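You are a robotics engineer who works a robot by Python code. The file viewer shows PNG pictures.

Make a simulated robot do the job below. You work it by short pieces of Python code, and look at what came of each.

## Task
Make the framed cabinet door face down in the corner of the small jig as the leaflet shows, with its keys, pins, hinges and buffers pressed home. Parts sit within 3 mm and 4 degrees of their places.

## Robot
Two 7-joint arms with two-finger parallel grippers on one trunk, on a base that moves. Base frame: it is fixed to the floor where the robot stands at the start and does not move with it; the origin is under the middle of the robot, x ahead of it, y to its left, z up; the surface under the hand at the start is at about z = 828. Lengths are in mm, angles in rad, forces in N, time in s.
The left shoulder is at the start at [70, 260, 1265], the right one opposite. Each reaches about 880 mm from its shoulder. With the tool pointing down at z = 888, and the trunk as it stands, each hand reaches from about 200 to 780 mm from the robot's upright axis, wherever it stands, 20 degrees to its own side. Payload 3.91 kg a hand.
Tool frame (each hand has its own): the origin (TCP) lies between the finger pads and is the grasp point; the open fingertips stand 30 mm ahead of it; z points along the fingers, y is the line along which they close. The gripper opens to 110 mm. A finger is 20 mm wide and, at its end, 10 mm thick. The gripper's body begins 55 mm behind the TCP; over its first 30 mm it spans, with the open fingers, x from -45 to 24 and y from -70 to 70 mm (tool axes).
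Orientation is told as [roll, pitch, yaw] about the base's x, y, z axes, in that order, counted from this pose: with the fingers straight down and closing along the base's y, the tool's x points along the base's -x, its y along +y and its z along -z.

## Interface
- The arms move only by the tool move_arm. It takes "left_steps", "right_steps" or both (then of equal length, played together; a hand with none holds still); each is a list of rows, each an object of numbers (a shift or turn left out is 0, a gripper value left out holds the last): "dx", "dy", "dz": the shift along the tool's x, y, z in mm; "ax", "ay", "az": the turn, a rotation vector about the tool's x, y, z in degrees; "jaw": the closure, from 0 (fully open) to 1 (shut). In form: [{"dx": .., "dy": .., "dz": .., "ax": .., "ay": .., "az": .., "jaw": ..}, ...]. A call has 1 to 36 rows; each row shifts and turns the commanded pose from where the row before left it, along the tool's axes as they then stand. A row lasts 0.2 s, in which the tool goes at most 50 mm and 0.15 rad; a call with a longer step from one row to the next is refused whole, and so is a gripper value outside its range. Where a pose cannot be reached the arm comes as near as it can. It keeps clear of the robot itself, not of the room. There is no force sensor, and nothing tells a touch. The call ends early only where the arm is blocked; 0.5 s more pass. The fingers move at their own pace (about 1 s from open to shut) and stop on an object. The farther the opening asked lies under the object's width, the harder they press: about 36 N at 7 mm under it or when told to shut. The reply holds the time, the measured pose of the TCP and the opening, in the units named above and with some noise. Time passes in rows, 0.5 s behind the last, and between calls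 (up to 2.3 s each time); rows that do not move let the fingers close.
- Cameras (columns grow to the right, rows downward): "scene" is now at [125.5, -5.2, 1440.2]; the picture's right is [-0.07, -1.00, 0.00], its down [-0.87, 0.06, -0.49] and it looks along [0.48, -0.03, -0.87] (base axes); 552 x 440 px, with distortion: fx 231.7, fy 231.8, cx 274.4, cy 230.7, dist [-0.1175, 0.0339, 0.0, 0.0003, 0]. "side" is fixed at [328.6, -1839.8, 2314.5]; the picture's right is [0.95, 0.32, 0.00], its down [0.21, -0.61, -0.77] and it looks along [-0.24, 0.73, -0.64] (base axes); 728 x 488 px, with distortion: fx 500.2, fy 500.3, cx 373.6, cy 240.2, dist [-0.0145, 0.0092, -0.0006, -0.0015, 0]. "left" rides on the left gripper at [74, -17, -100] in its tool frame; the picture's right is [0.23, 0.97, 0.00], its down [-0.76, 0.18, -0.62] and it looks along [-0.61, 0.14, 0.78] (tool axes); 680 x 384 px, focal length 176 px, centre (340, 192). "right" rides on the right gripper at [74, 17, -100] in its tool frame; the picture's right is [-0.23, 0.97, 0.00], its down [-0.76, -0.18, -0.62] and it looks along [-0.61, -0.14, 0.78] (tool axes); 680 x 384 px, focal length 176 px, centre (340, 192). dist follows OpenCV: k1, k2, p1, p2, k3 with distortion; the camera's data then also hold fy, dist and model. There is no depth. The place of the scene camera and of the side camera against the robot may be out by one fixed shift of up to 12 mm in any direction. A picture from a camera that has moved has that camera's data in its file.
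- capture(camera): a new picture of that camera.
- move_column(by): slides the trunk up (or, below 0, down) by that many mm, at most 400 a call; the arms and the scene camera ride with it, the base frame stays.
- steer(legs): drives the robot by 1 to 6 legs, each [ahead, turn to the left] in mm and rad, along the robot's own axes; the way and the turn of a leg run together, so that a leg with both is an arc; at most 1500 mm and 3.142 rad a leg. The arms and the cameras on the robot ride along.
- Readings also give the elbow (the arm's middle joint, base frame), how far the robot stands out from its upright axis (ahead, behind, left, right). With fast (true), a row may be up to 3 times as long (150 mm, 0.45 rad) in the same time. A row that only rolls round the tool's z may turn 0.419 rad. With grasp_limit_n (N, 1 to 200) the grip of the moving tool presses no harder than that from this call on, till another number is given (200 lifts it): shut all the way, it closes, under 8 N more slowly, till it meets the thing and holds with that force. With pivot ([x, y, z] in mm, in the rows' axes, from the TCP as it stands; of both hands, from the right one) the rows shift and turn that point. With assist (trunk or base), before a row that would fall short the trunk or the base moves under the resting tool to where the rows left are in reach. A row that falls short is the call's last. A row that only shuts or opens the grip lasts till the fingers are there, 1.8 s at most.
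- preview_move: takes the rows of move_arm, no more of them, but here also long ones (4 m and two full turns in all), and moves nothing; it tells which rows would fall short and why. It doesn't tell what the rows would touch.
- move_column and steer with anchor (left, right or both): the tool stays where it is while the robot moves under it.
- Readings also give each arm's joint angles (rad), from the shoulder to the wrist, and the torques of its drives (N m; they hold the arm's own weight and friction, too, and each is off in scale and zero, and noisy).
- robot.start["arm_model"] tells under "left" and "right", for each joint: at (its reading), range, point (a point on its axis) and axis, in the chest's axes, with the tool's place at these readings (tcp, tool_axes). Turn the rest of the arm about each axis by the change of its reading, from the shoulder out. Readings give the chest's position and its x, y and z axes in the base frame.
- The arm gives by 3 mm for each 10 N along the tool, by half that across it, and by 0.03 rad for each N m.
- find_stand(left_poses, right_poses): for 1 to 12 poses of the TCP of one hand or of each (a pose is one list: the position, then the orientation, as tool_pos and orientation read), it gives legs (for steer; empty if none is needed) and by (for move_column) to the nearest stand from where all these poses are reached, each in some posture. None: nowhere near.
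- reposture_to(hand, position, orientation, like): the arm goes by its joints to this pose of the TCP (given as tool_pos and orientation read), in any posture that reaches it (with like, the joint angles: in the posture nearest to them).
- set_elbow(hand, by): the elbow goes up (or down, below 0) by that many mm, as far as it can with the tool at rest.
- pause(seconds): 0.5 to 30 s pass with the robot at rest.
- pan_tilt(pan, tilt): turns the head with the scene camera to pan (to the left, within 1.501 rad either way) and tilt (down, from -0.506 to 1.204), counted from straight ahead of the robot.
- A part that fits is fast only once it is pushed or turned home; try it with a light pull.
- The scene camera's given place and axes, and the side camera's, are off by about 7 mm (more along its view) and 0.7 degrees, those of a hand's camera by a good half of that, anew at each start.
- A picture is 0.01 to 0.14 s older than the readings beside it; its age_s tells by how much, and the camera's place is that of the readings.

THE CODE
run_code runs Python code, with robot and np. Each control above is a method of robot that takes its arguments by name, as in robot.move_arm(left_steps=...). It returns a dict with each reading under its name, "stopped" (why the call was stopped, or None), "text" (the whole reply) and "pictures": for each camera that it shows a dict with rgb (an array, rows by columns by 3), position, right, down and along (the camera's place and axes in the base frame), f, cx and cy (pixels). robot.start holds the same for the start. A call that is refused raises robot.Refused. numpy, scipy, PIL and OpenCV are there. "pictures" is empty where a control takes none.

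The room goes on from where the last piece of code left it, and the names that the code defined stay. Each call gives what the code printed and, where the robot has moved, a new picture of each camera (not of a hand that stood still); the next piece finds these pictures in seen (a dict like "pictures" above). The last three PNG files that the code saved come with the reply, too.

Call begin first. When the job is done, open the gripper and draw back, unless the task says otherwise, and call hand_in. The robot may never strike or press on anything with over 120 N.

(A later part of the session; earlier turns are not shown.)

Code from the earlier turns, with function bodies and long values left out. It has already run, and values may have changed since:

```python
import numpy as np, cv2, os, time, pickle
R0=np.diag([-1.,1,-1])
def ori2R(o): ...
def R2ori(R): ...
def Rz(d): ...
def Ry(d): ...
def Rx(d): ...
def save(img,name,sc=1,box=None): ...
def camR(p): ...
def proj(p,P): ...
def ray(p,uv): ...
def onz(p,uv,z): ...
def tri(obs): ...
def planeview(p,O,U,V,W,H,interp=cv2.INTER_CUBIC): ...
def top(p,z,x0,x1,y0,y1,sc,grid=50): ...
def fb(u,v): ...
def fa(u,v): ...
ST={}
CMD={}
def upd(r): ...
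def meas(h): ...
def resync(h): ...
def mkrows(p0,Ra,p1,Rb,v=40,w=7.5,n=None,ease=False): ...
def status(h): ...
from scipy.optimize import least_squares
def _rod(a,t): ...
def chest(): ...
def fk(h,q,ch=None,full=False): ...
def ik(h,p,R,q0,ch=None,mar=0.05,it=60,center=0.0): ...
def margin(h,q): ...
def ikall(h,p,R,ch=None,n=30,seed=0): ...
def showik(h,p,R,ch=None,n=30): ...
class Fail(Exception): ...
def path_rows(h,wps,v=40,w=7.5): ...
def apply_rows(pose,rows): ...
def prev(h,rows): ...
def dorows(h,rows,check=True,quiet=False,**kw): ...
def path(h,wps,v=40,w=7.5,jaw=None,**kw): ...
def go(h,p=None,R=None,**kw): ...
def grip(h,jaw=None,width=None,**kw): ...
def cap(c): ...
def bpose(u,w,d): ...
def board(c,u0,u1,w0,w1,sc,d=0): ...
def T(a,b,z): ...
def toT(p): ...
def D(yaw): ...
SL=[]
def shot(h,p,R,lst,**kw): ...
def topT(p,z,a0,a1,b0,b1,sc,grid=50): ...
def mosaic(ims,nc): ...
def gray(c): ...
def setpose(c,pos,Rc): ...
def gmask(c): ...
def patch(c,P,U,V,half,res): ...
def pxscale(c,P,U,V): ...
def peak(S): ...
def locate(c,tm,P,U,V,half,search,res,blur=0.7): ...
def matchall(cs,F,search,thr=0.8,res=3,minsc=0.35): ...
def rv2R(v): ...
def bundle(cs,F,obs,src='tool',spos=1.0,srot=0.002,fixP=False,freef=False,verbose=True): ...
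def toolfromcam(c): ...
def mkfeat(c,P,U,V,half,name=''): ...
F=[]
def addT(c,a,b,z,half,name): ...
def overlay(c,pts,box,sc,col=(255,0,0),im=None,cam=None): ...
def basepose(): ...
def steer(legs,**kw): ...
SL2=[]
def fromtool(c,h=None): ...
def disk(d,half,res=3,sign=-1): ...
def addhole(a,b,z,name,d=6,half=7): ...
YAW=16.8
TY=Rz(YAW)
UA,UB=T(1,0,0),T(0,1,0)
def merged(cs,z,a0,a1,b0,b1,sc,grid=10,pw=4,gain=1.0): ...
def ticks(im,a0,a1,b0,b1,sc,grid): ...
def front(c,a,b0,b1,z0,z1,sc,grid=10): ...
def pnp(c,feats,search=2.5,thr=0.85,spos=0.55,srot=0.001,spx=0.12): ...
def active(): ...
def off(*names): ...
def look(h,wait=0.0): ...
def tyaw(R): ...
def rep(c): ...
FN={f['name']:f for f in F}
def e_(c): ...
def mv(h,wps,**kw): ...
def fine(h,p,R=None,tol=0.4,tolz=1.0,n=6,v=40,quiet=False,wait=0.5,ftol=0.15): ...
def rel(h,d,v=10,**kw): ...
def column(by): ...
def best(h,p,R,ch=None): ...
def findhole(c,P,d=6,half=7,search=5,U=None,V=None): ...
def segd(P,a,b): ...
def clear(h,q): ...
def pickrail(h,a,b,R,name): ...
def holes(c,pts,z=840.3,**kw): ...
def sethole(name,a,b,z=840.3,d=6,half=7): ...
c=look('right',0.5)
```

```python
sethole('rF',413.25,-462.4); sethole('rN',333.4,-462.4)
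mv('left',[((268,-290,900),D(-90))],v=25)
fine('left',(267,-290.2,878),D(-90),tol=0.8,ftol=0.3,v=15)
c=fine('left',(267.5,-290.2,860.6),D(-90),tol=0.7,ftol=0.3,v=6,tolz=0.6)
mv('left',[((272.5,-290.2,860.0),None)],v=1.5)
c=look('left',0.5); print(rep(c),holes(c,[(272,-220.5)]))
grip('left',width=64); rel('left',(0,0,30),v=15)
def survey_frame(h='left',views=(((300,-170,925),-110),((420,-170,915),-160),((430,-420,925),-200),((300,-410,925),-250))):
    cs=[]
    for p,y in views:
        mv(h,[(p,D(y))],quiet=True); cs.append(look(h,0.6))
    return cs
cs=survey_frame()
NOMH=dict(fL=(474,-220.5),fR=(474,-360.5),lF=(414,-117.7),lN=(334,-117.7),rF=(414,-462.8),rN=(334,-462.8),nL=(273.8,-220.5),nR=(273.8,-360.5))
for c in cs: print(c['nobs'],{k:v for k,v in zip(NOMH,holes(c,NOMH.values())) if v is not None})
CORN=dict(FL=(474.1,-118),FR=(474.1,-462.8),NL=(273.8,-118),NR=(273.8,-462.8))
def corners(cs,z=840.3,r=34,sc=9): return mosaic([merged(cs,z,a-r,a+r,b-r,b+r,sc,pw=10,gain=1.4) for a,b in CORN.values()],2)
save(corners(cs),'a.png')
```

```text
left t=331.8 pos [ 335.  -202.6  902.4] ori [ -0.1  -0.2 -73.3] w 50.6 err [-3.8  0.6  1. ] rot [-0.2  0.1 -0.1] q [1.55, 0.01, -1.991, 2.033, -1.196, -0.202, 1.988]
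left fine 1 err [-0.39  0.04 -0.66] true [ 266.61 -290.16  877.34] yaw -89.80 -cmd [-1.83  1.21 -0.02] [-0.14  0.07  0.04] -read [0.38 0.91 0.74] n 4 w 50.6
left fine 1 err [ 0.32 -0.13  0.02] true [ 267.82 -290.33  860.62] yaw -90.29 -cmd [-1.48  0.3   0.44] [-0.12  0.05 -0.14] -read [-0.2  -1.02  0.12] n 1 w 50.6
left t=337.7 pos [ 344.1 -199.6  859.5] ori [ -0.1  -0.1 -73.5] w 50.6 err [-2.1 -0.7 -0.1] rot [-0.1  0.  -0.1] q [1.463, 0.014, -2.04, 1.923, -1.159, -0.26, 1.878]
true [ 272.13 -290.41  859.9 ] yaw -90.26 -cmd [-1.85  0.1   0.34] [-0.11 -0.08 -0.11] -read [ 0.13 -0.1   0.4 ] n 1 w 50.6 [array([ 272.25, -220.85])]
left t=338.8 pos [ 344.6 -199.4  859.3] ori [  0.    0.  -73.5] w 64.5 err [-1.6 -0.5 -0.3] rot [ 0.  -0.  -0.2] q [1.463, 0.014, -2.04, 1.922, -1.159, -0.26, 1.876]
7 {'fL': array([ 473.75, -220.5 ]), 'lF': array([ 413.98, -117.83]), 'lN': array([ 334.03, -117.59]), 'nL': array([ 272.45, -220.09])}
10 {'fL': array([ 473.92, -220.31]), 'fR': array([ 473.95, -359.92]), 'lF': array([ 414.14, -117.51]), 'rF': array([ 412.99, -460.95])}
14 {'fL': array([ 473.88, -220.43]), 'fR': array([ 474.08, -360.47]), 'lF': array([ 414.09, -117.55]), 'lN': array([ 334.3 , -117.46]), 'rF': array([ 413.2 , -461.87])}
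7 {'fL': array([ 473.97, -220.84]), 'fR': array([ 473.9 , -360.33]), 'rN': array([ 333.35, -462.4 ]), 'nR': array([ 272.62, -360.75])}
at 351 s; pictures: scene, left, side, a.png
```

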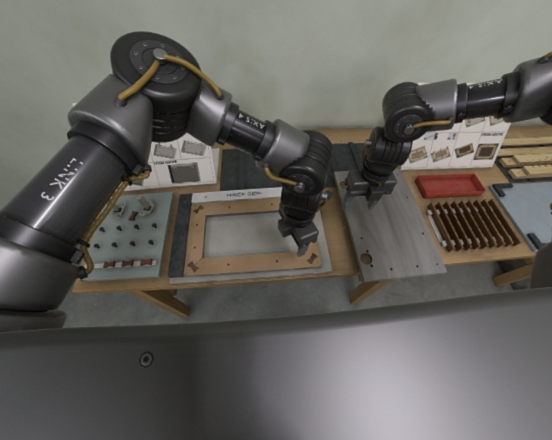

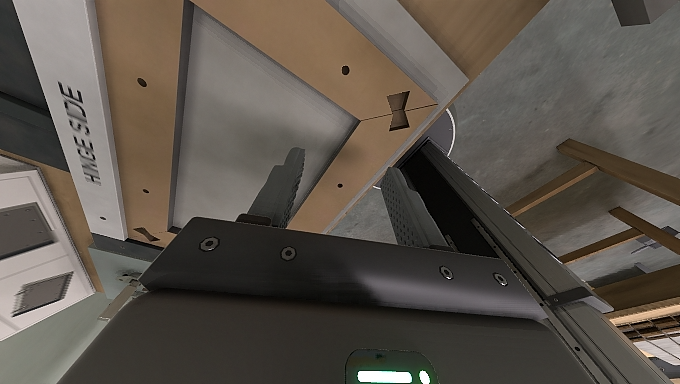

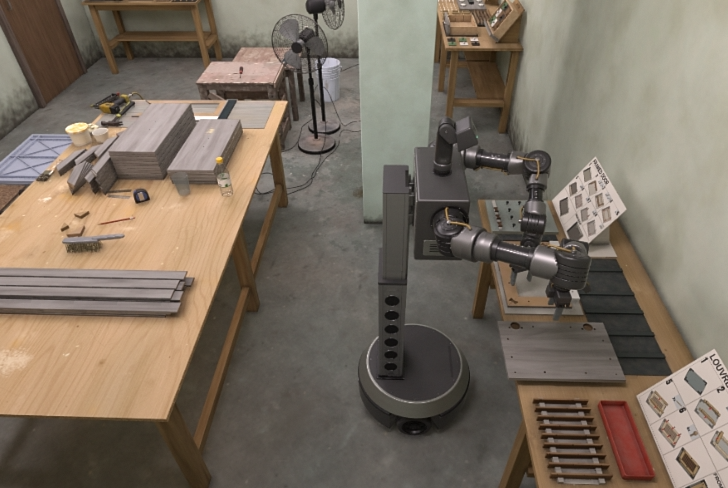

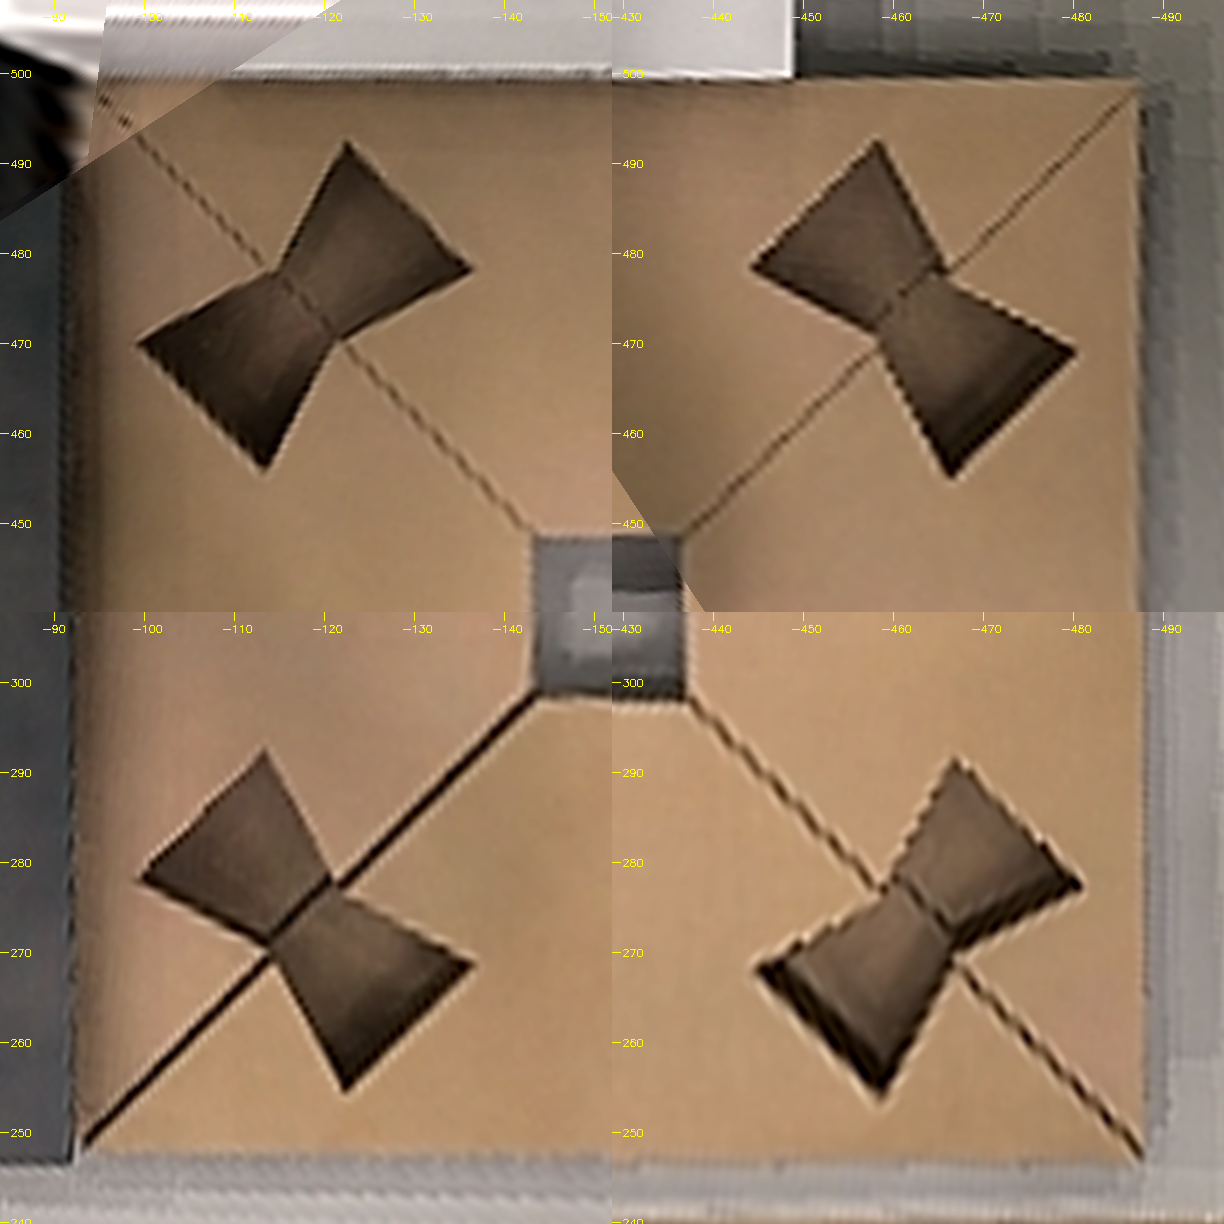

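```python
off('rF','rN')
mv('left',[((260,-330,925),D(-170)),((228,-290,900),D(-90))],jaw=1.0)
mv('right',[((400,-510,910),D(-180))],jaw=1.0)
fine('right',(400,-504,880),D(-180),tol=0.8,ftol=0.5,v=15)
mv('right',[((374,-503,880),None)],quiet=True)
c=fine('right',(374,-502,863),D(-180),tol=0.8,ftol=0.5,v=8)
c=fine('right',(374,-498.2,863),D(-180),tol=0.4,ftol=0.5,v=2,n=3)
def fh(c): return {k:tuple(v) for k,v in zip(NOMH,[None if x is None else x.tolist() for x in holes(c,NOMH.values())]) if v is not None}
print(fh(c))
c=fine('left',(232,-290,863),D(-90),tol=0.8,ftol=0.5,v=10); print(fh(c))
for a in(237,238.5,239.5):
    mv('left',[((a,-290,863),None)],v=2,quiet=True); c=look('left',0.5); print(rep(c),fh(c)); print('  R',fh(look('right')))
```

```text
left t=355.8 pos [ 299.7 -211.7  902. ] ori [  0.2  -0.2 -73.2] w 0.1 err [-3.9 -0.1  2.4] rot [-0.1 -0.2 -0. ] q [1.566, -0.04, -2.0, 2.159, -1.208, -0.243, 2.155]
right t=357.1 pos [ 524.8 -375.3  911.9] ori [   0.1    0.2 -163.4] w 0.1 err [-3.5 -2.1  1.2] rot [-0.  -0.2 -0.2] q [1.669, 0.393, -2.072, 1.826, -1.103, -0.028, -0.166]
right fine 2 err [ 0.26  0.01 -0.11] true [ 400.26 -503.99  879.89] yaw 179.80 -cmd [-0.89  0.39  1.42] [-0.05 -0.01 -0.14] -read [-0.38  0.65  0.09] n 2 w 0.1
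right fine 0 err [ 0.08 -0.75 -0.46] true [ 374.08 -502.75  862.54] yaw 179.84 -cmd [-0.81 -0.37  0.96] [-0.06  0.   -0.16] -read [ 0.29 -0.17 -0.16] n 1 w 0.1
right fine 1 err [-0.1  -0.09  0.9 ] true [ 373.9  -498.29  863.9 ] yaw 179.83 -cmd [-1.13 -0.47  2.57] [-0.05 -0.01 -0.31] -read [ 1.21 -0.01  0.3 ] n 1 w 0.1
{'fR': (474.04, -360.44), 'lN': (333.33, -114.82), 'rF': (412.86, -462.73), 'nL': (271.29, -218.56)}
left fine 4 err [-0.01 -0.17 -0.07] true [ 231.99 -290.17  862.93] yaw -89.63 -cmd [-2.27 -0.47 -0.16] [-0.23 -0.12  0.2 ] -read [ 0.02 -0.15  0.13] n 1 w 0.1
{'nL': (271.61, -220.83)}
true [ 238.25 -289.85  862.25] yaw -89.61 -cmd [-1.01 -0.32 -0.91] [-0.23 -0.1   0.22] -read [-0.08  0.21 -0.35] n 1 w 0.1 {'nL': (272.86, -221.19)}
  R {'fR': (474.04, -360.44), 'lN': (333.39, -114.9), 'rF': (412.94, -462.78), 'nL': (271.85, -218.87)}
true [ 238.85 -289.28  862.04] yaw -89.75 -cmd [-1.92  0.25 -1.12] [-0.23 -0.12  0.08] -read [ 0.01 -0.21  0.14] n 1 w 0.1 {'nL': (273.66, -220.75)}
  R {'fR': (474.04, -360.44), 'lN': (333.32, -114.78), 'rF': (413.21, -463.05), 'nL': (272.71, -218.92)}
true [ 239.76 -289.43  862.13] yaw -89.80 -cmd [-2.01  0.1  -1.03] [-0.23  0.04  0.03] -read [ 0.08 -0.01  0.23] n 1 w 0.1 {'nL': (274.2, -220.9)}
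  R {'fR': (474.04, -360.43), 'lN': (333.2, -114.63), 'rF': (413.79, -463.73), 'nL': (273.29, -219.21)}
at 374 s; pictures: scene, right, left, side
```

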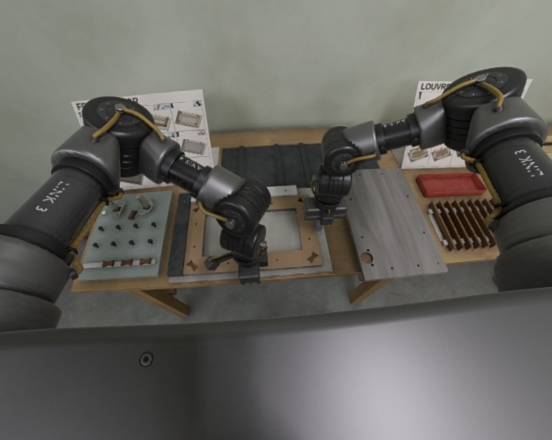

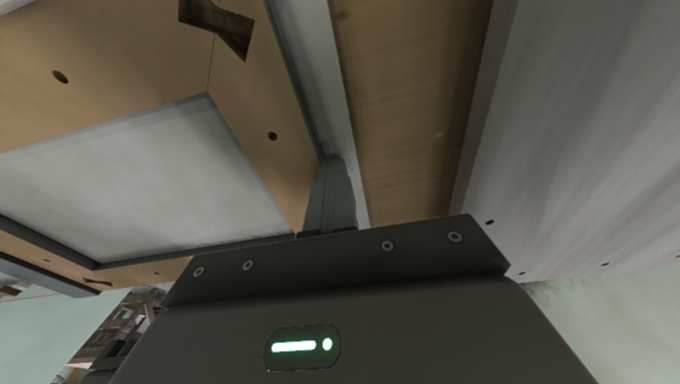

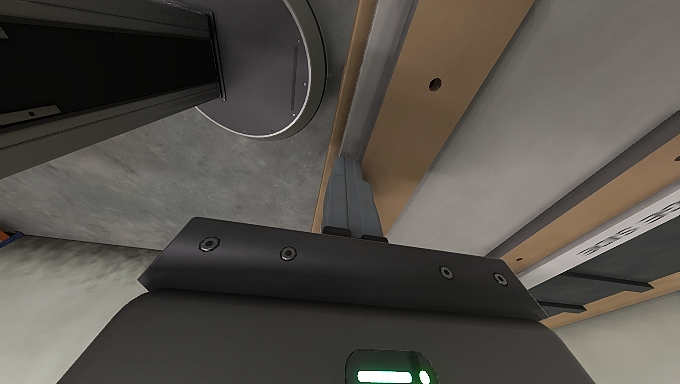

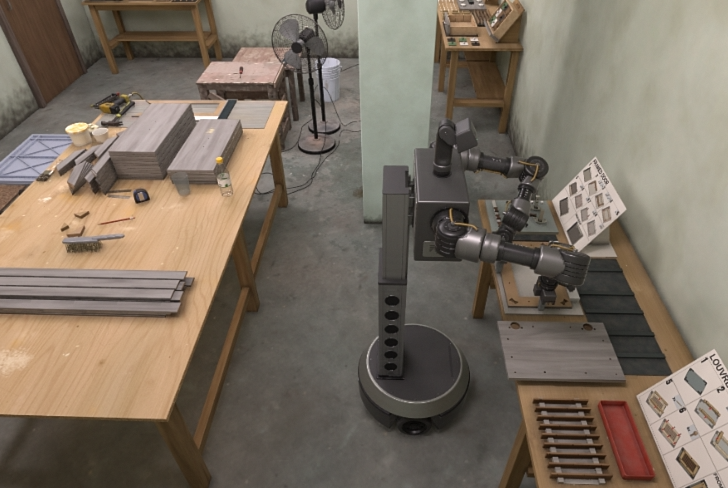

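```python
for i in range(2):
    rel('right',(0,0.8,0)); c=look('right',0.5); print('R',np.round(toT(c['true'][0]),2),fh(c)); c=look('left'); print('L',np.round(toT(c['true'][0]),2),fh(c))
def both(dl,dr,n=4):
    rl=mkrows(CMD['left'][0],CMD['left'][1],CMD['left'][0]+T(*dl),CMD['left'][1],n=n); rr=mkrows(CMD['right'][0],CMD['right'][1],CMD['right'][0]+T(*dr),CMD['right'][1],n=n)
    r=upd(robot.move_arm(left_steps=rl,right_steps=rr)); CMD['left']=apply_rows(CMD['left'],rl); CMD['right']=apply_rows(CMD['right'],rr)
    if r['stopped']: print(r['text']); raise Fail(r['stopped'])
both((-8,0,0),(0,-8,0)); both((0,0,50),(0,0,50),3)
mv('right',[((380,-640,960),D(-180))])
cs=survey_frame()
for c in cs: print(c['nobs'],fh(c))
save(corners(cs),'a.png')
```

```text
R [ 373.92 -498.64  863.53] {'fR': (474.04, -360.44), 'lN': (333.37, -114.7), 'rF': (413.8, -463.74), 'nL': (273.23, -219.36)}
L [ 239.77 -289.49  862.23] {'nL': (274.28, -220.95)}
R [ 373.72 -498.26  863.84] {'fR': (474.04, -360.45), 'lN': (334.65, -117.38), 'rF': (413.64, -463.45), 'nL': (274.46, -220.36)}
L [ 239.84 -289.53  862.15] {'nL': (274.32, -220.94)}
right t=379.6 pos [ 547.7 -501.2  957.3] ori [  -0.2    0.2 -162.9] w 0.1 err [-2.   0.9 -0.1] rot [ 0.3 -0.2  0.3] q [1.791, 0.738, -2.114, 1.965, -1.141, 0.002, -0.394]
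7 {'fL': (473.81, -220.51), 'fR': (473.47, -360.28), 'lF': (413.99, -117.79), 'lN': (333.92, -117.66)}
11 {'fL': (473.89, -220.3), 'fR': (473.88, -359.73), 'lF': (414.03, -117.68), 'lN': (334.11, -117.54), 'rF': (414.12, -461.53)}
12 {'fL': (473.96, -220.44), 'fR': (474.01, -360.38), 'lF': (414.13, -117.61), 'lN': (334.43, -117.47), 'rF': (414.05, -462.61)}
6 {'fL': (473.86, -220.6), 'fR': (473.9, -360.34), 'rN': (334.11, -463.28)}
at 390 s; pictures: scene, right, left, side, a.png
```

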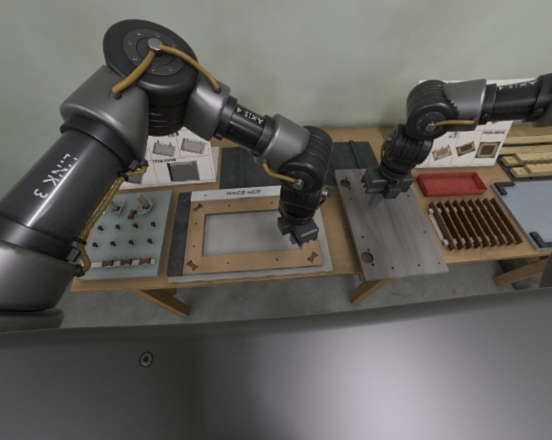

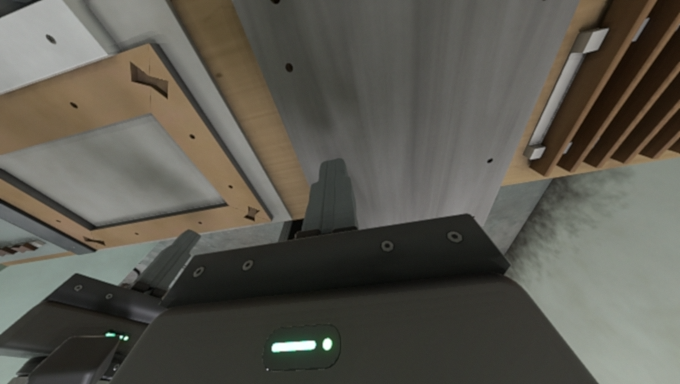

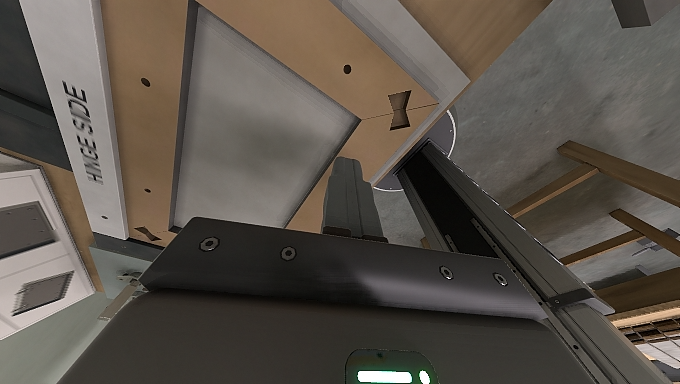

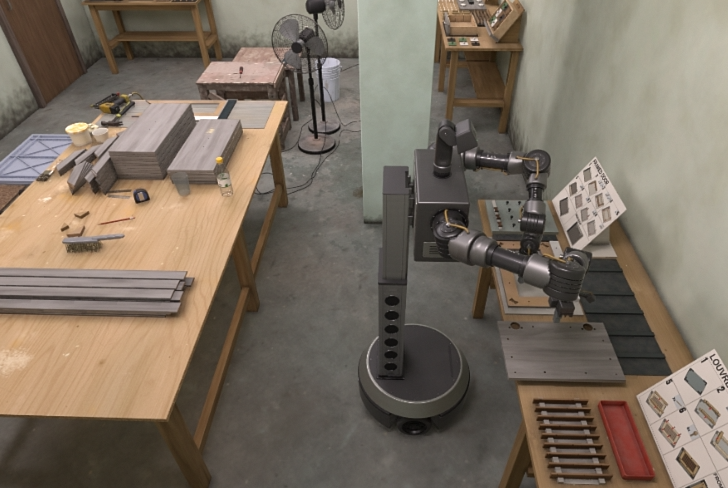

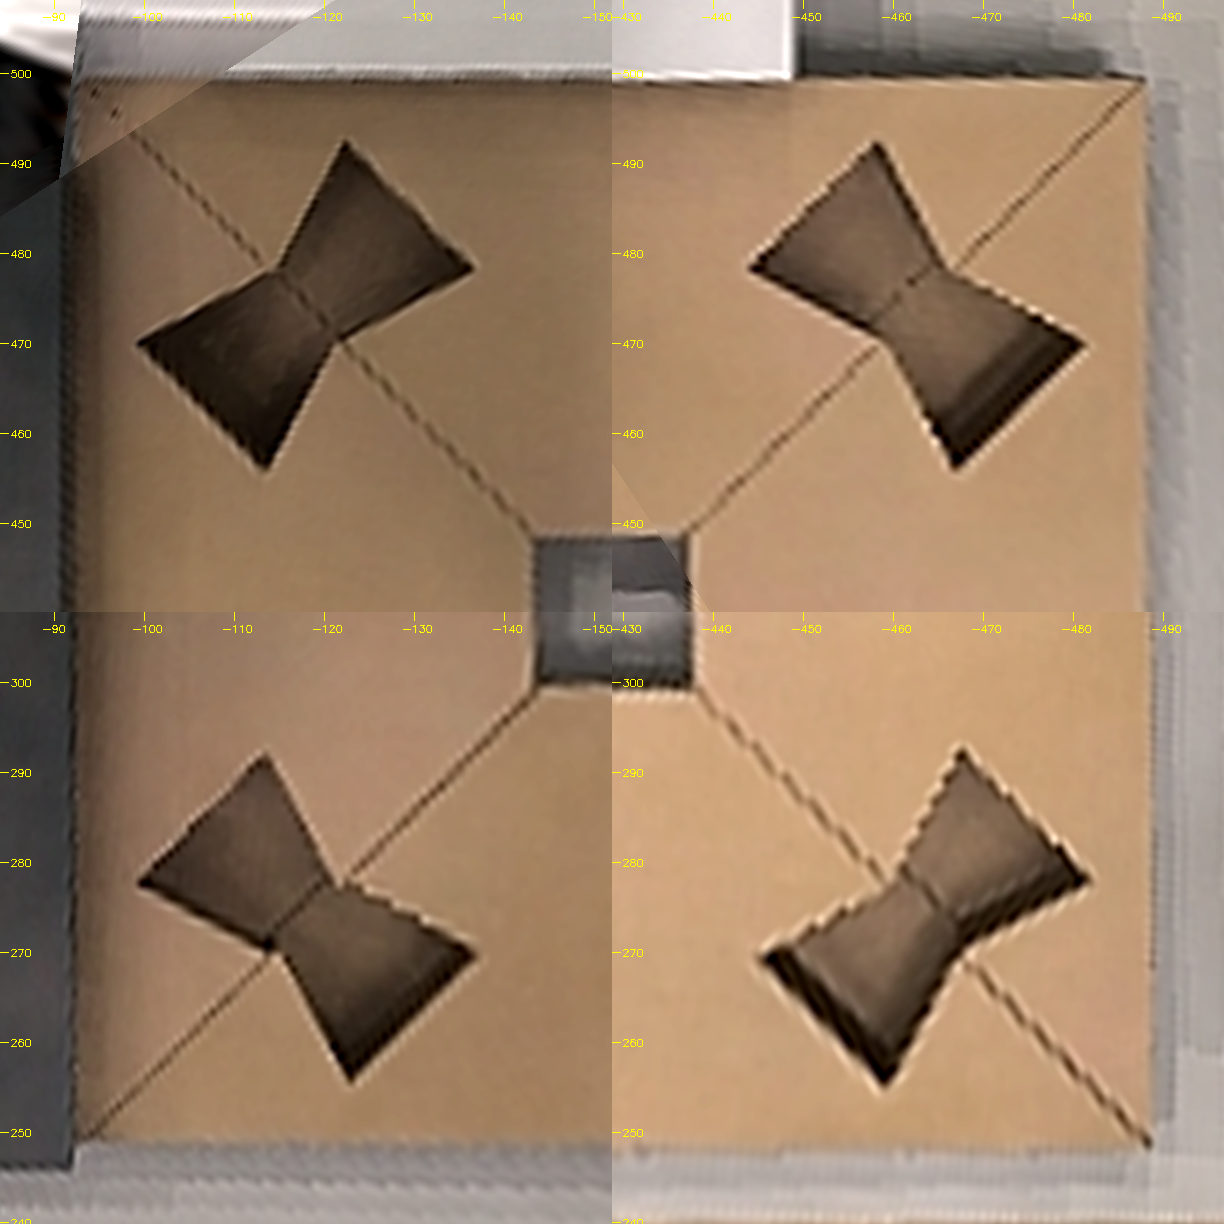

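```python
ST3=[]
mv('left',[((300,-200,940),D(-180))],jaw=0)
for p,R in[((300,-40,905),D(-110)),((300,30,905),D(-90)),((250,80,900),D(-180)),((310,130,905),D(-250)),((330,60,920),Rz(YAW)@Ry(-25)@Rz(-180)@R0),((400,60,950),D(-150))]:
    try:
        mv('left',[(p,R)],quiet=True); ST3.append(look('left',0.6)); print(rep(ST3[-1]))
    except Fail as e: print(e)
save(mosaic([cv2.resize(c['rgb'][:230,110:570],None,fx=1.5,fy=1.5,interpolation=cv2.INTER_CUBIC) for c in ST3],2),'a.png')
```

```text
left t=392.1 pos [ 344.  -105.6  939. ] ori [  -0.1    0.2 -163.1] w 110.0 err [-3.  -1.9 -1.2] rot [ 0.1 -0.2  0.1] q [1.728, 0.267, -2.047, 2.173, -1.126, -0.115, 0.276]
true [300.89 -40.66 904.12] yaw -109.86 -cmd [-1.38 -1.13 -1.04] [-0.17 -0.23  0.14] -read [ 0.4  -0.08 -0.08] n 5 w 110.0
true [301.46  28.71 903.75] yaw -90.11 -cmd [-0.81 -1.76 -1.41] [-0.24 -0.2  -0.11] -read [ 0.45 -0.23  0.05] n 14 w 110.0
true [250.78  79.57 899.49] yaw -179.81 -cmd [-1.49 -0.9  -0.67] [-0.12 -0.12  0.19] -read [ 0.32 -0.25 -0.11] n 2 w 110.0
true [310.15 129.59 904.87] yaw 109.97 -cmd [-2.11 -0.88 -0.29] [-0.32  0.24 -0.03] -read [-0.18 -0.46 -0.03] n 2 w 110.0
true [331.32  59.9  919.49] yaw -179.86 -cmd [-0.95 -0.57 -0.67] [-0.14 -0.29  0.08] -read [ 0.21 -0.58  0.99] n 10 w 110.0
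true [400.44  61.57 950.07] yaw -149.83 -cmd [-1.83  1.1  -0.09] [-0.14 -0.18  0.17] -read [-0.05 -0.    0.57] n 6 w 110.0
at 410 s; pictures: scene, left, side, a.png
```

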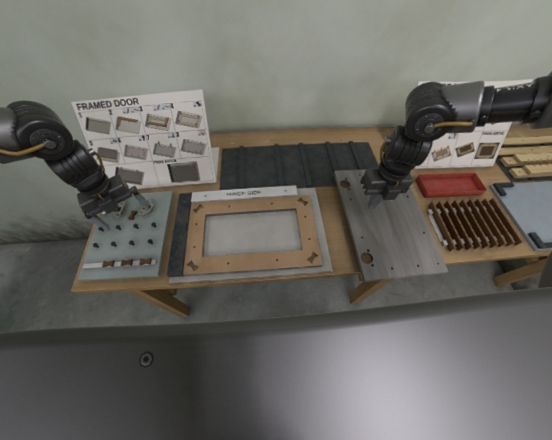

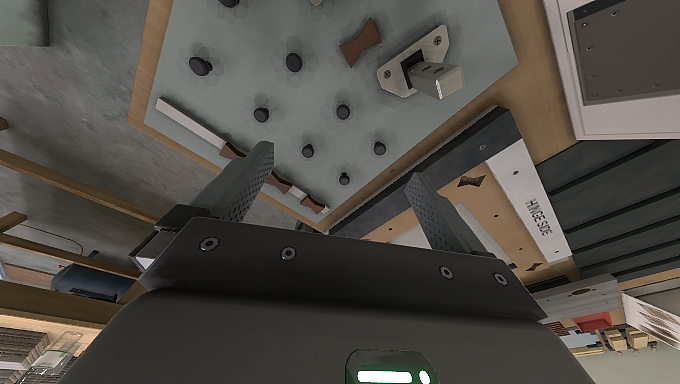

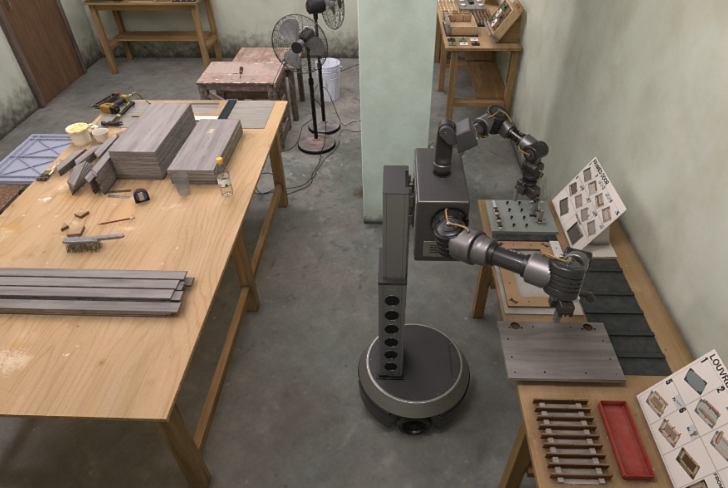

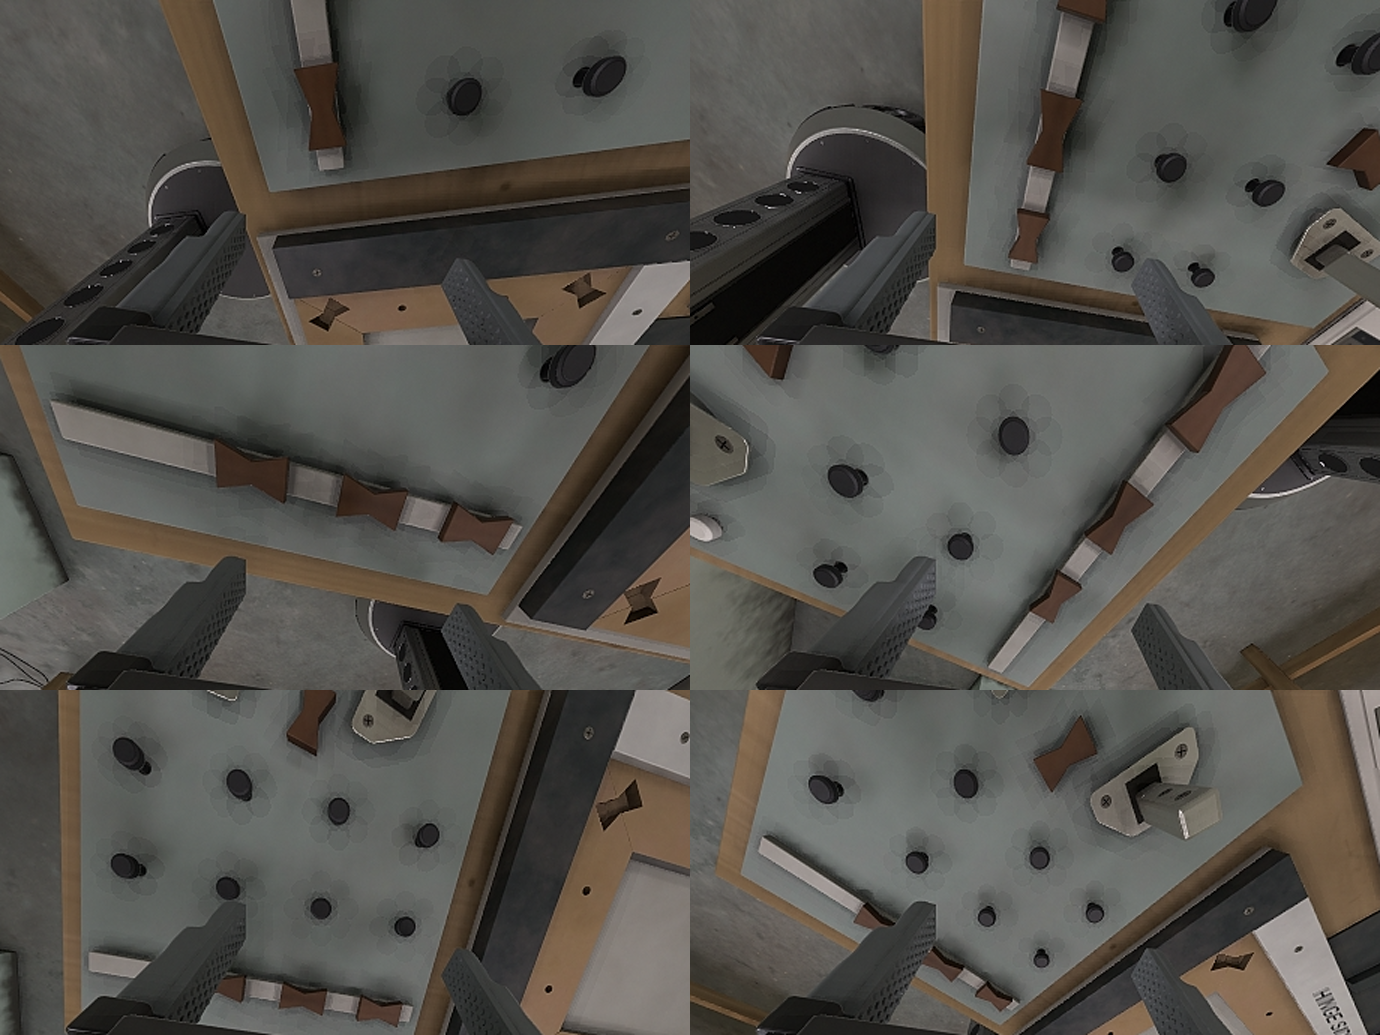

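```python
TR=ST3+SL
def sweep(cs,a,b,half,zs,minsc=0.6):
    out=[]
    for z in zs:
        ps=[]
        for c in cs:
            if pxscale(c,T(a,b,zs[len(zs)//2]),UA,UB)<minsc: continue
            if patch(c,T(a,b,zs[len(zs)//2]),-UB,-UA,half+8,0.5)[1].min()<1: continue
            im,ok=patch(c,T(a,b,z),-UB,-UA,half,2); im=cv2.GaussianBlur(im,(0,0),1)-cv2.GaussianBlur(im,(0,0),4); ps.append(im/np.linalg.norm(im))
        out.append(np.linalg.norm(np.mean(ps,0)))
    return zs[int(np.argmax(out))],round(max(out),2),len(ps)
zs=np.arange(825,865,0.5)
for n,a,b,h in[('key3',291,18,14),('key2',291,78,14),('key1',291,138,14),('key0',468,105,14),('pin',362,80,8),('pin',424,80,8),('buf',484,209,8),('bar',291,215,12),('traycorner',262,-14,7)]: print(n,sweep(TR,a,b,h,zs))
```

```text
key3 (np.float64(850.0), np.float32(0.79), 5)
key2 (np.float64(851.0), np.float32(0.77), 6)
key1 (np.float64(850.5), np.float32(0.85), 4)
key0 (np.float64(839.0), np.float32(0.81), 6)
pin (np.float64(850.5), np.float32(0.87), 9)
pin (np.float64(851.5), np.float32(0.91), 10)
buf (np.float64(847.5), np.float32(0.95), 4)
bar (np.float64(843.5), np.float32(0.96), 5)
traycorner (np.float64(836.5), np.float32(0.97), 4)
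at 410 s; pictures: none, as the robot has not moved
```

```python
save(np.vstack([merged(TR,851,270,310,-10,165,8,pw=6,gain=1.6),np.hstack([merged(TR,839.5,445,490,85,128.75,8,pw=6,gain=1.6),merged(TR,852,340,385,58,101.75,8,pw=6,gain=1.6),merged(TR,847.5,462,507,187,230.75,8,pw=6,gain=1.6),merged(TR,832,245,290,-25,18.75,8,pw=6,gain=1.6)])]),'a.png')
# side views of the keys and pins on vertical planes
def gain(im,g=1.8): return np.clip(im*g,0,255).astype(np.uint8)
save(gain(np.vstack([front(SL[4],300.5,-10,165,820,865,8),front(ST3[5],300.5,-10,165,820,865,8),front(SL2[7],362,-10,165,820,865,8)])),'b.png')
```

```text
at 410 s; pictures: a.png, b.png
```

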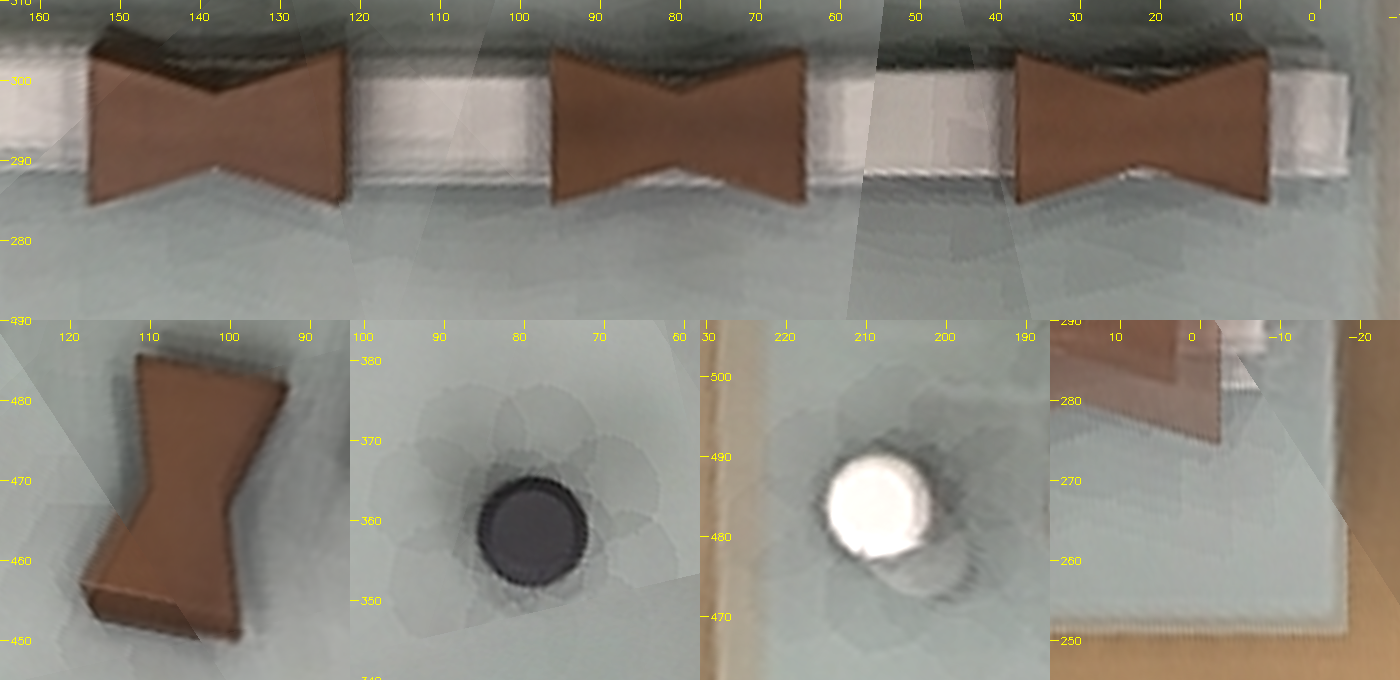

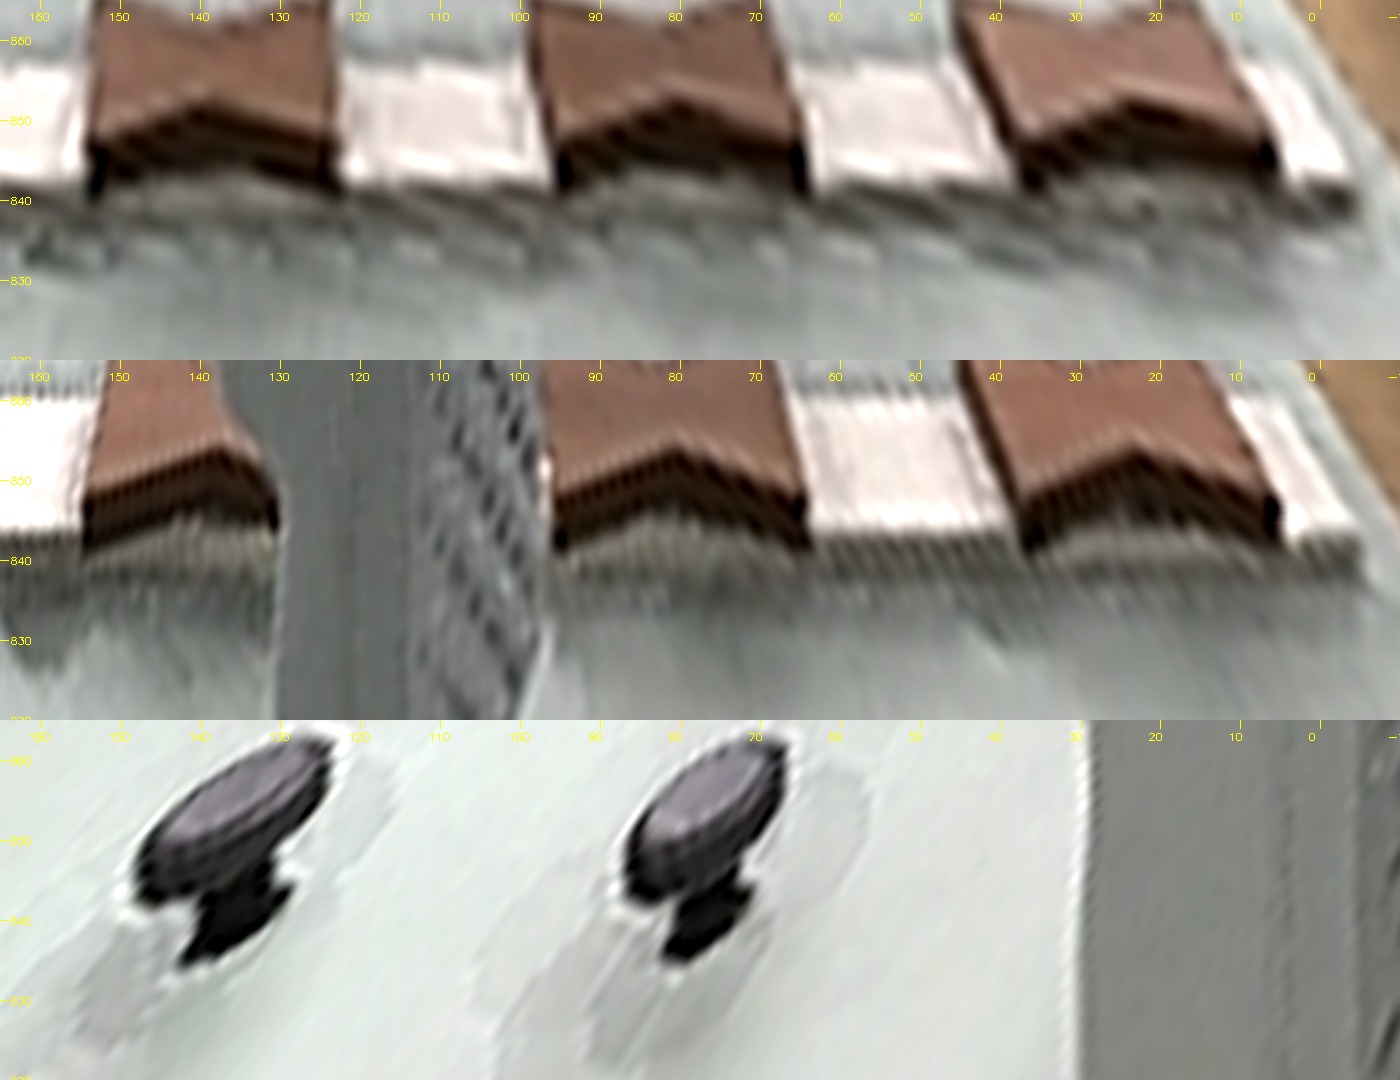

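```python
lib8 = r'''
def bow(L,W,w): return np.array([[L/2,W/2],[0,w/2],[-L/2,W/2],[-L/2,-W/2],[0,-w/2],[L/2,-W/2]])
def samples(poly,edges=None,step=1.5,trim=1.8,ns=None):
    P=[];N=[];I=[];S=[]
    for i in (range(len(poly)) if edges is None else edges):
        p,q=poly[i],poly[(i+1)%len(poly)]; L=np.linalg.norm(q-p); d=(q-p)/L
        for t in np.linspace(trim/L,1-trim/L,ns or max(2,int((L-2*trim)/step)+1)):
            P.append(p+(q-p)*t); N.append([d[1],-d[0]]); I.append(i)
    return np.array(P),np.array(N),np.array(I)
def edgefind(c,X,Nn,rng,mask=True,mode='mag'):
    s=np.arange(-rng-0.6,rng+0.61,0.1); Tn=np.cross(Nn,np.cross(Nn[0],Nn[len(Nn)//3]+0.3*Nn[len(Nn)//2]+0.1*Nn[-1])); Tn/=np.linalg.norm(Tn,axis=1)[:,None]+1e-9
    if 'f32' not in c: c['f32']=c['rgb'].astype(np.float32)
    pr=0
    for o in(-0.5,0,0.5):
        m=np.nan_to_num(proj(c,(X+o*Tn)[:,None]+s[None,:,None]*Nn[:,None]),nan=-100).astype(np.float32)
        pr=pr+cv2.remap(c['f32'],m[...,0],m[...,1],cv2.INTER_CUBIC)/3
    ok=cv2.remap(gmask(c) if mask else np.ones(c['rgb'].shape[:2],np.uint8),m[...,0],m[...,1],cv2.INTER_NEAREST).min(1)>0
    from scipy.ndimage import gaussian_filter1d
    g=gaussian_filter1d(pr,3,axis=1,order=1)*10
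    G=np.linalg.norm(g,axis=2) if mode=='mag' else (g.sum(2) if mode=='up' else -g.sum(2) if mode=='down' else g@np.array(mode,float))
    G=G[:,6:-6]; s=s[6:-6]; k=G.argmax(1); ok&=(k>0)&(k<len(s)-1)&(G.max(1)>4)
    return s[k],ok,G.max(1)
def fitshape(cs,shape,x0,free,frame=None,rng=(2.0,1.0,0.7),mask=True,mode='mag',minsc=0.6,keep=None):
    "shape(x)->(P2,N2); x=[a,b,z,theta,...]; frame(c)->(origin,axes) of the coordinates"
    x=np.array(x0,float); fr=frame or (lambda c:(np.zeros(3),TY))
    def pts(x,c):
        P2,N2=shape(x)[:2]; R=Rz(x[3]); o,A=fr(c)
        return o+(np.c_[P2,0*P2[:,0]]@R.T+x[:3])@A.T,np.c_[N2,0*N2[:,0]]@R.T@A.T,A[:,2]
    for rg in rng:
        ob=[]
        for c in cs:
            X,Nn,up=pts(x,c); sc=pxscale(c,X.mean(0),fr(c)[1][:,0],fr(c)[1][:,1])
            if sc<minsc: continue
            s,ok,G=edgefind(c,X,Nn,rg,mask,mode)
            if keep is not None: ok&=keep(c,X,Nn)
            if ok.sum()>=3: ob.append((c,ok,(X+s[:,None]*Nn)[ok],sc))
        if not ob: return None,None
        def res(d):
            y=x.copy(); y[free]+=d; out=[]
            for c,ok,E,sc in ob:
                X,Nn,up=pts(y,c); o=np.array(c['position']); dd=E-o
                Q=o+dd*(((X[ok]-o)@up)/(dd@up))[:,None]
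                out.append(((Q-X[ok])*Nn[ok]).sum(1)*sc)
            return np.r_[np.concatenate(out),d*0.02]
        r=least_squares(res,np.zeros(len(free)),loss='cauchy',f_scale=0.25); x[free]+=r.x
    return x,dict(n=len(r.fun)-len(free),views=len(ob),mad=round(float(np.median(np.abs(r.fun))),2))
def keyshape(x): return samples(bow(*x[4:7]),ns=9)
def halfshape(x): return samples(bow(*x[4:7]),[0,4,5],ns=9)
def drawshape(im,poly,x,a1,b1,sc,col=(0,255,0)):
    Q=poly@Rz(x[3])[:2,:2].T+x[:2]; uv=np.c_[(b1-Q[:,1])*sc,(a1-Q[:,0])*sc]
    cv2.polylines(im,[np.round(uv*16).astype(np.int32)],True,col,1,cv2.LINE_AA,4); return im
'''
open('lib8.py','w').write(lib8); exec(lib8)
KEY={}
for n,x0 in dict(k1=(294,138,851,90),k2=(294,80,851,90),k3=(294,22,851,90),k0=(468,105,844,-11.5)).items():
    x,i=fitshape(TR,keyshape,list(x0)+[31.5,19.3,9.5],[0,1,2,3,4,5,6],mode=(-1,0.5,0.5)); x2,i2=fitshape(TR,keyshape,list(x0)+[31.5,19.3,9.5],[0,1,2,3,4,5,6]); KEY[n]=x2; print(n,x,i); print('  ',x2,i2)
PK=dict(FL=-45,FR=45,NL=45,NR=-45)
for k,(a,b) in CORN.items():
    x,i=fitshape(cs,keyshape,[a,b,840.3,PK[k],32.2,20.4,10.5],[0,1,3,4,5,6],mode='up',minsc=0.9); print(k,x,i)
    for th in(0,180):
        print('    half',fitshape(cs,halfshape,[a,b,840.3,PK[k]+th,32.2,20.4,10.5],[0,1],mode='up',minsc=0.9))
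```

```text
k1 [293.899 138.049 850.955  90.028  31.898  19.918   9.645] {'n': 268, 'views': 10, 'mad': 0.16}
   [293.488 137.852 850.552  90.168  32.902  19.472   9.141] {'n': 280, 'views': 10, 'mad': 0.15}
k2 [294.183  80.3   851.261  89.643  31.65   19.932   9.907] {'n': 353, 'views': 7, 'mad': 0.18}
   [293.869  80.272 850.939  89.657  32.015  19.408   9.523] {'n': 347, 'views': 7, 'mad': 0.16}
k3 [294.067  22.506 851.182  89.992  31.602  19.698   9.694] {'n': 388, 'views': 8, 'mad': 0.18}
   [293.858  22.417 851.285  89.913  31.522  19.144   9.317] {'n': 372, 'views': 8, 'mad': 0.13}
k0 [467.756 105.308 843.954 -11.133  31.839  19.75    9.73 ] {'n': 508, 'views': 11, 'mad': 0.11}
   [467.8   105.292 844.176 -10.879  31.94   19.919  10.167] {'n': 478, 'views': 11, 'mad': 0.15}
FL [ 474.177 -117.935  840.3    -46.13    32.397   20.585   10.651] {'n': 108, 'views': 2, 'mad': 0.1}
    half (array([ 473.937, -118.076,  840.3  ,  -45.   ,   32.2  ,   20.4  ,   10.5  ]), {'n': 54, 'views': 2, 'mad': 0.1})
    half (array([ 474.348, -117.736,  840.3  ,  135.   ,   32.2  ,   20.4  ,   10.5  ]), {'n': 54, 'views': 2, 'mad': 0.11})
FR [ 474.176 -462.626  840.3     45.721   32.368   20.545   10.784] {'n': 54, 'views': 1, 'mad': 0.09}
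    half (array([ 474.049, -462.488,  840.3  ,   45.   ,   32.2  ,   20.4  ,   10.5  ]), {'n': 27, 'views': 1, 'mad': 0.11})
    half (array([ 474.289, -462.771,  840.3  ,  225.   ,   32.2  ,   20.4  ,   10.5  ]), {'n': 27, 'views': 1, 'mad': 0.1})
NL [ 273.895 -118.145  840.3     46.957   32.63    20.907    9.867] {'n': 51, 'views': 1, 'mad': 0.15}
    half (array([ 273.584, -117.67 ,  840.3  ,   45.   ,   32.2  ,   20.4  ,   10.5  ]), {'n': 27, 'views': 1, 'mad': 0.11})
    half (array([ 274.168, -118.589,  840.3  ,  225.   ,   32.2  ,   20.4  ,   10.5  ]), {'n': 27, 'views': 1, 'mad': 0.01})
NR [ 273.724 -463.463  840.3    -44.408   32.431   20.617   10.723] {'n': 54, 'views': 1, 'mad': 0.09}
    half (array([ 273.838, -463.372,  840.3  ,  -45.   ,   32.2  ,   20.4  ,   10.5  ]), {'n': 27, 'views': 1, 'mad': 0.12})
    half (array([ 273.575, -463.545,  840.3  ,  135.   ,   32.2  ,   20.4  ,   10.5  ]), {'n': 27, 'views': 1, 'mad': 0.09})
at 410 s; pictures: none, as the robot has not moved
```

```python
mv('left',[((300,-120,940),D(-120)),((228,-290,900),D(-90))],jaw=1.0,quiet=True)
c=fine('left',(232,-290,863),D(-90),tol=0.8,ftol=0.5,v=10)
c=fine('left',(237.8,-290,863),None,tol=0.4,ftol=2,v=2,n=3); print(fh(c))
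mv('right',[((370,-510,910),D(-180))],jaw=1.0,quiet=True)
fine('right',(355,-504,880),D(-180),tol=0.8,ftol=0.5,v=15)
c=fine('right',(355,-501,863),D(-180),tol=0.8,ftol=0.5,v=8); print(fh(c))
def nl():
    c=look('left'); return np.round(toT(findhole(c,T(274,-220.5,840.3))[0]-c['true'][0])[:2]+[237.8,-290],2)
n0=nl(); print(n0)
for i in range(12):
    rel('right',(0,0.45,0),check=False); c=look('right',0.5); d=nl()-n0; print(np.round(toT(c['true'][0]),2),fh(c),'near rail moved',d)
    if d[1]>0.55: break
```

```text
left fine 0 err [ 0.32  0.6  -0.69] true [ 232.32 -289.4   862.31] yaw -89.97 -cmd [-1.95  0.13 -0.85] [-0.23 -0.06  0.03] -read [ 0.02 -0.11  0.11] n 1 w 0.0
left fine 2 err [-0.29 -0.3   0.22] true [ 237.51 -290.3   863.22] yaw -89.87 -cmd [-2.69 -0.73 -0.3 ] [-0.17 -0.1   0.32] -read [-0.15 -0.44 -0.18] n 1 w 0.0
{'nL': (273.98, -221.14)}
right fine 2 err [ 0.32 -0.08  0.12] true [ 355.32 -504.08  880.12] yaw 179.84 -cmd [-0.82  0.48  0.79] [ 0.14 -0.08 -0.07] -read [ 1.59  0.59 -0.28] n 3 w 0.1
right fine 5 err [ 0.38  1.78 -2.1 ] true [ 355.38 -499.22  860.9 ] yaw -179.69 -cmd [-1.78 -0.12 -0.77] [ 0.23 -0.11  0.08] -read [-0.  0.  0.] n 0 w 0.1
{'rF': (413.67, -463.66), 'nL': (276.35, -224.88)}
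[ 273.83 -221.16]
[ 355.38 -499.22  860.9 ] {'rF': (413.7, -463.57), 'nL': (276.34, -224.87)} near rail moved [0.   0.02]
[ 355.52 -499.44  862.24] {'lN': (334.01, -119.25), 'rF': (413.42, -464.03), 'nL': (274.32, -222.39)} near rail moved [0.01 0.05]
[ 356.38 -497.01  863.19] {'lN': (333.41, -116.05), 'rF': (413.99, -462.01), 'nL': (273.83, -219.46)} near rail moved [0.17 0.05]
[ 356.41 -497.11  862.93] {'lN': (333.64, -117.09), 'rF': (413.96, -462.19), 'nL': (274.09, -220.05)} near rail moved [-0.03  0.07]
[ 356.37 -497.16  862.89] {'lN': (333.6, -117.21), 'rF': (413.86, -462.25), 'nL': (273.97, -220.11)} near rail moved [-0.04  0.06]
[ 355.97 -496.41  862.91] {'lN': (333.73, -117.91), 'rF': (413.54, -461.58), 'nL': (273.74, -220.41)} near rail moved [-0.06  0.54]
[ 355.89 -496.47  862.76] {'lN': (333.64, -117.77), 'rF': (413.47, -461.78), 'nL': (273.51, -220.2)} near rail moved [-0.18  0.51]
[ 355.91 -495.64  862.87] {'lN': (333.64, -117.17), 'rF': (413.49, -461.31), 'nL': (273.07, -219.4)} near rail moved [-0.83  1.02]
at 436 s; pictures: scene, right, left, side
```

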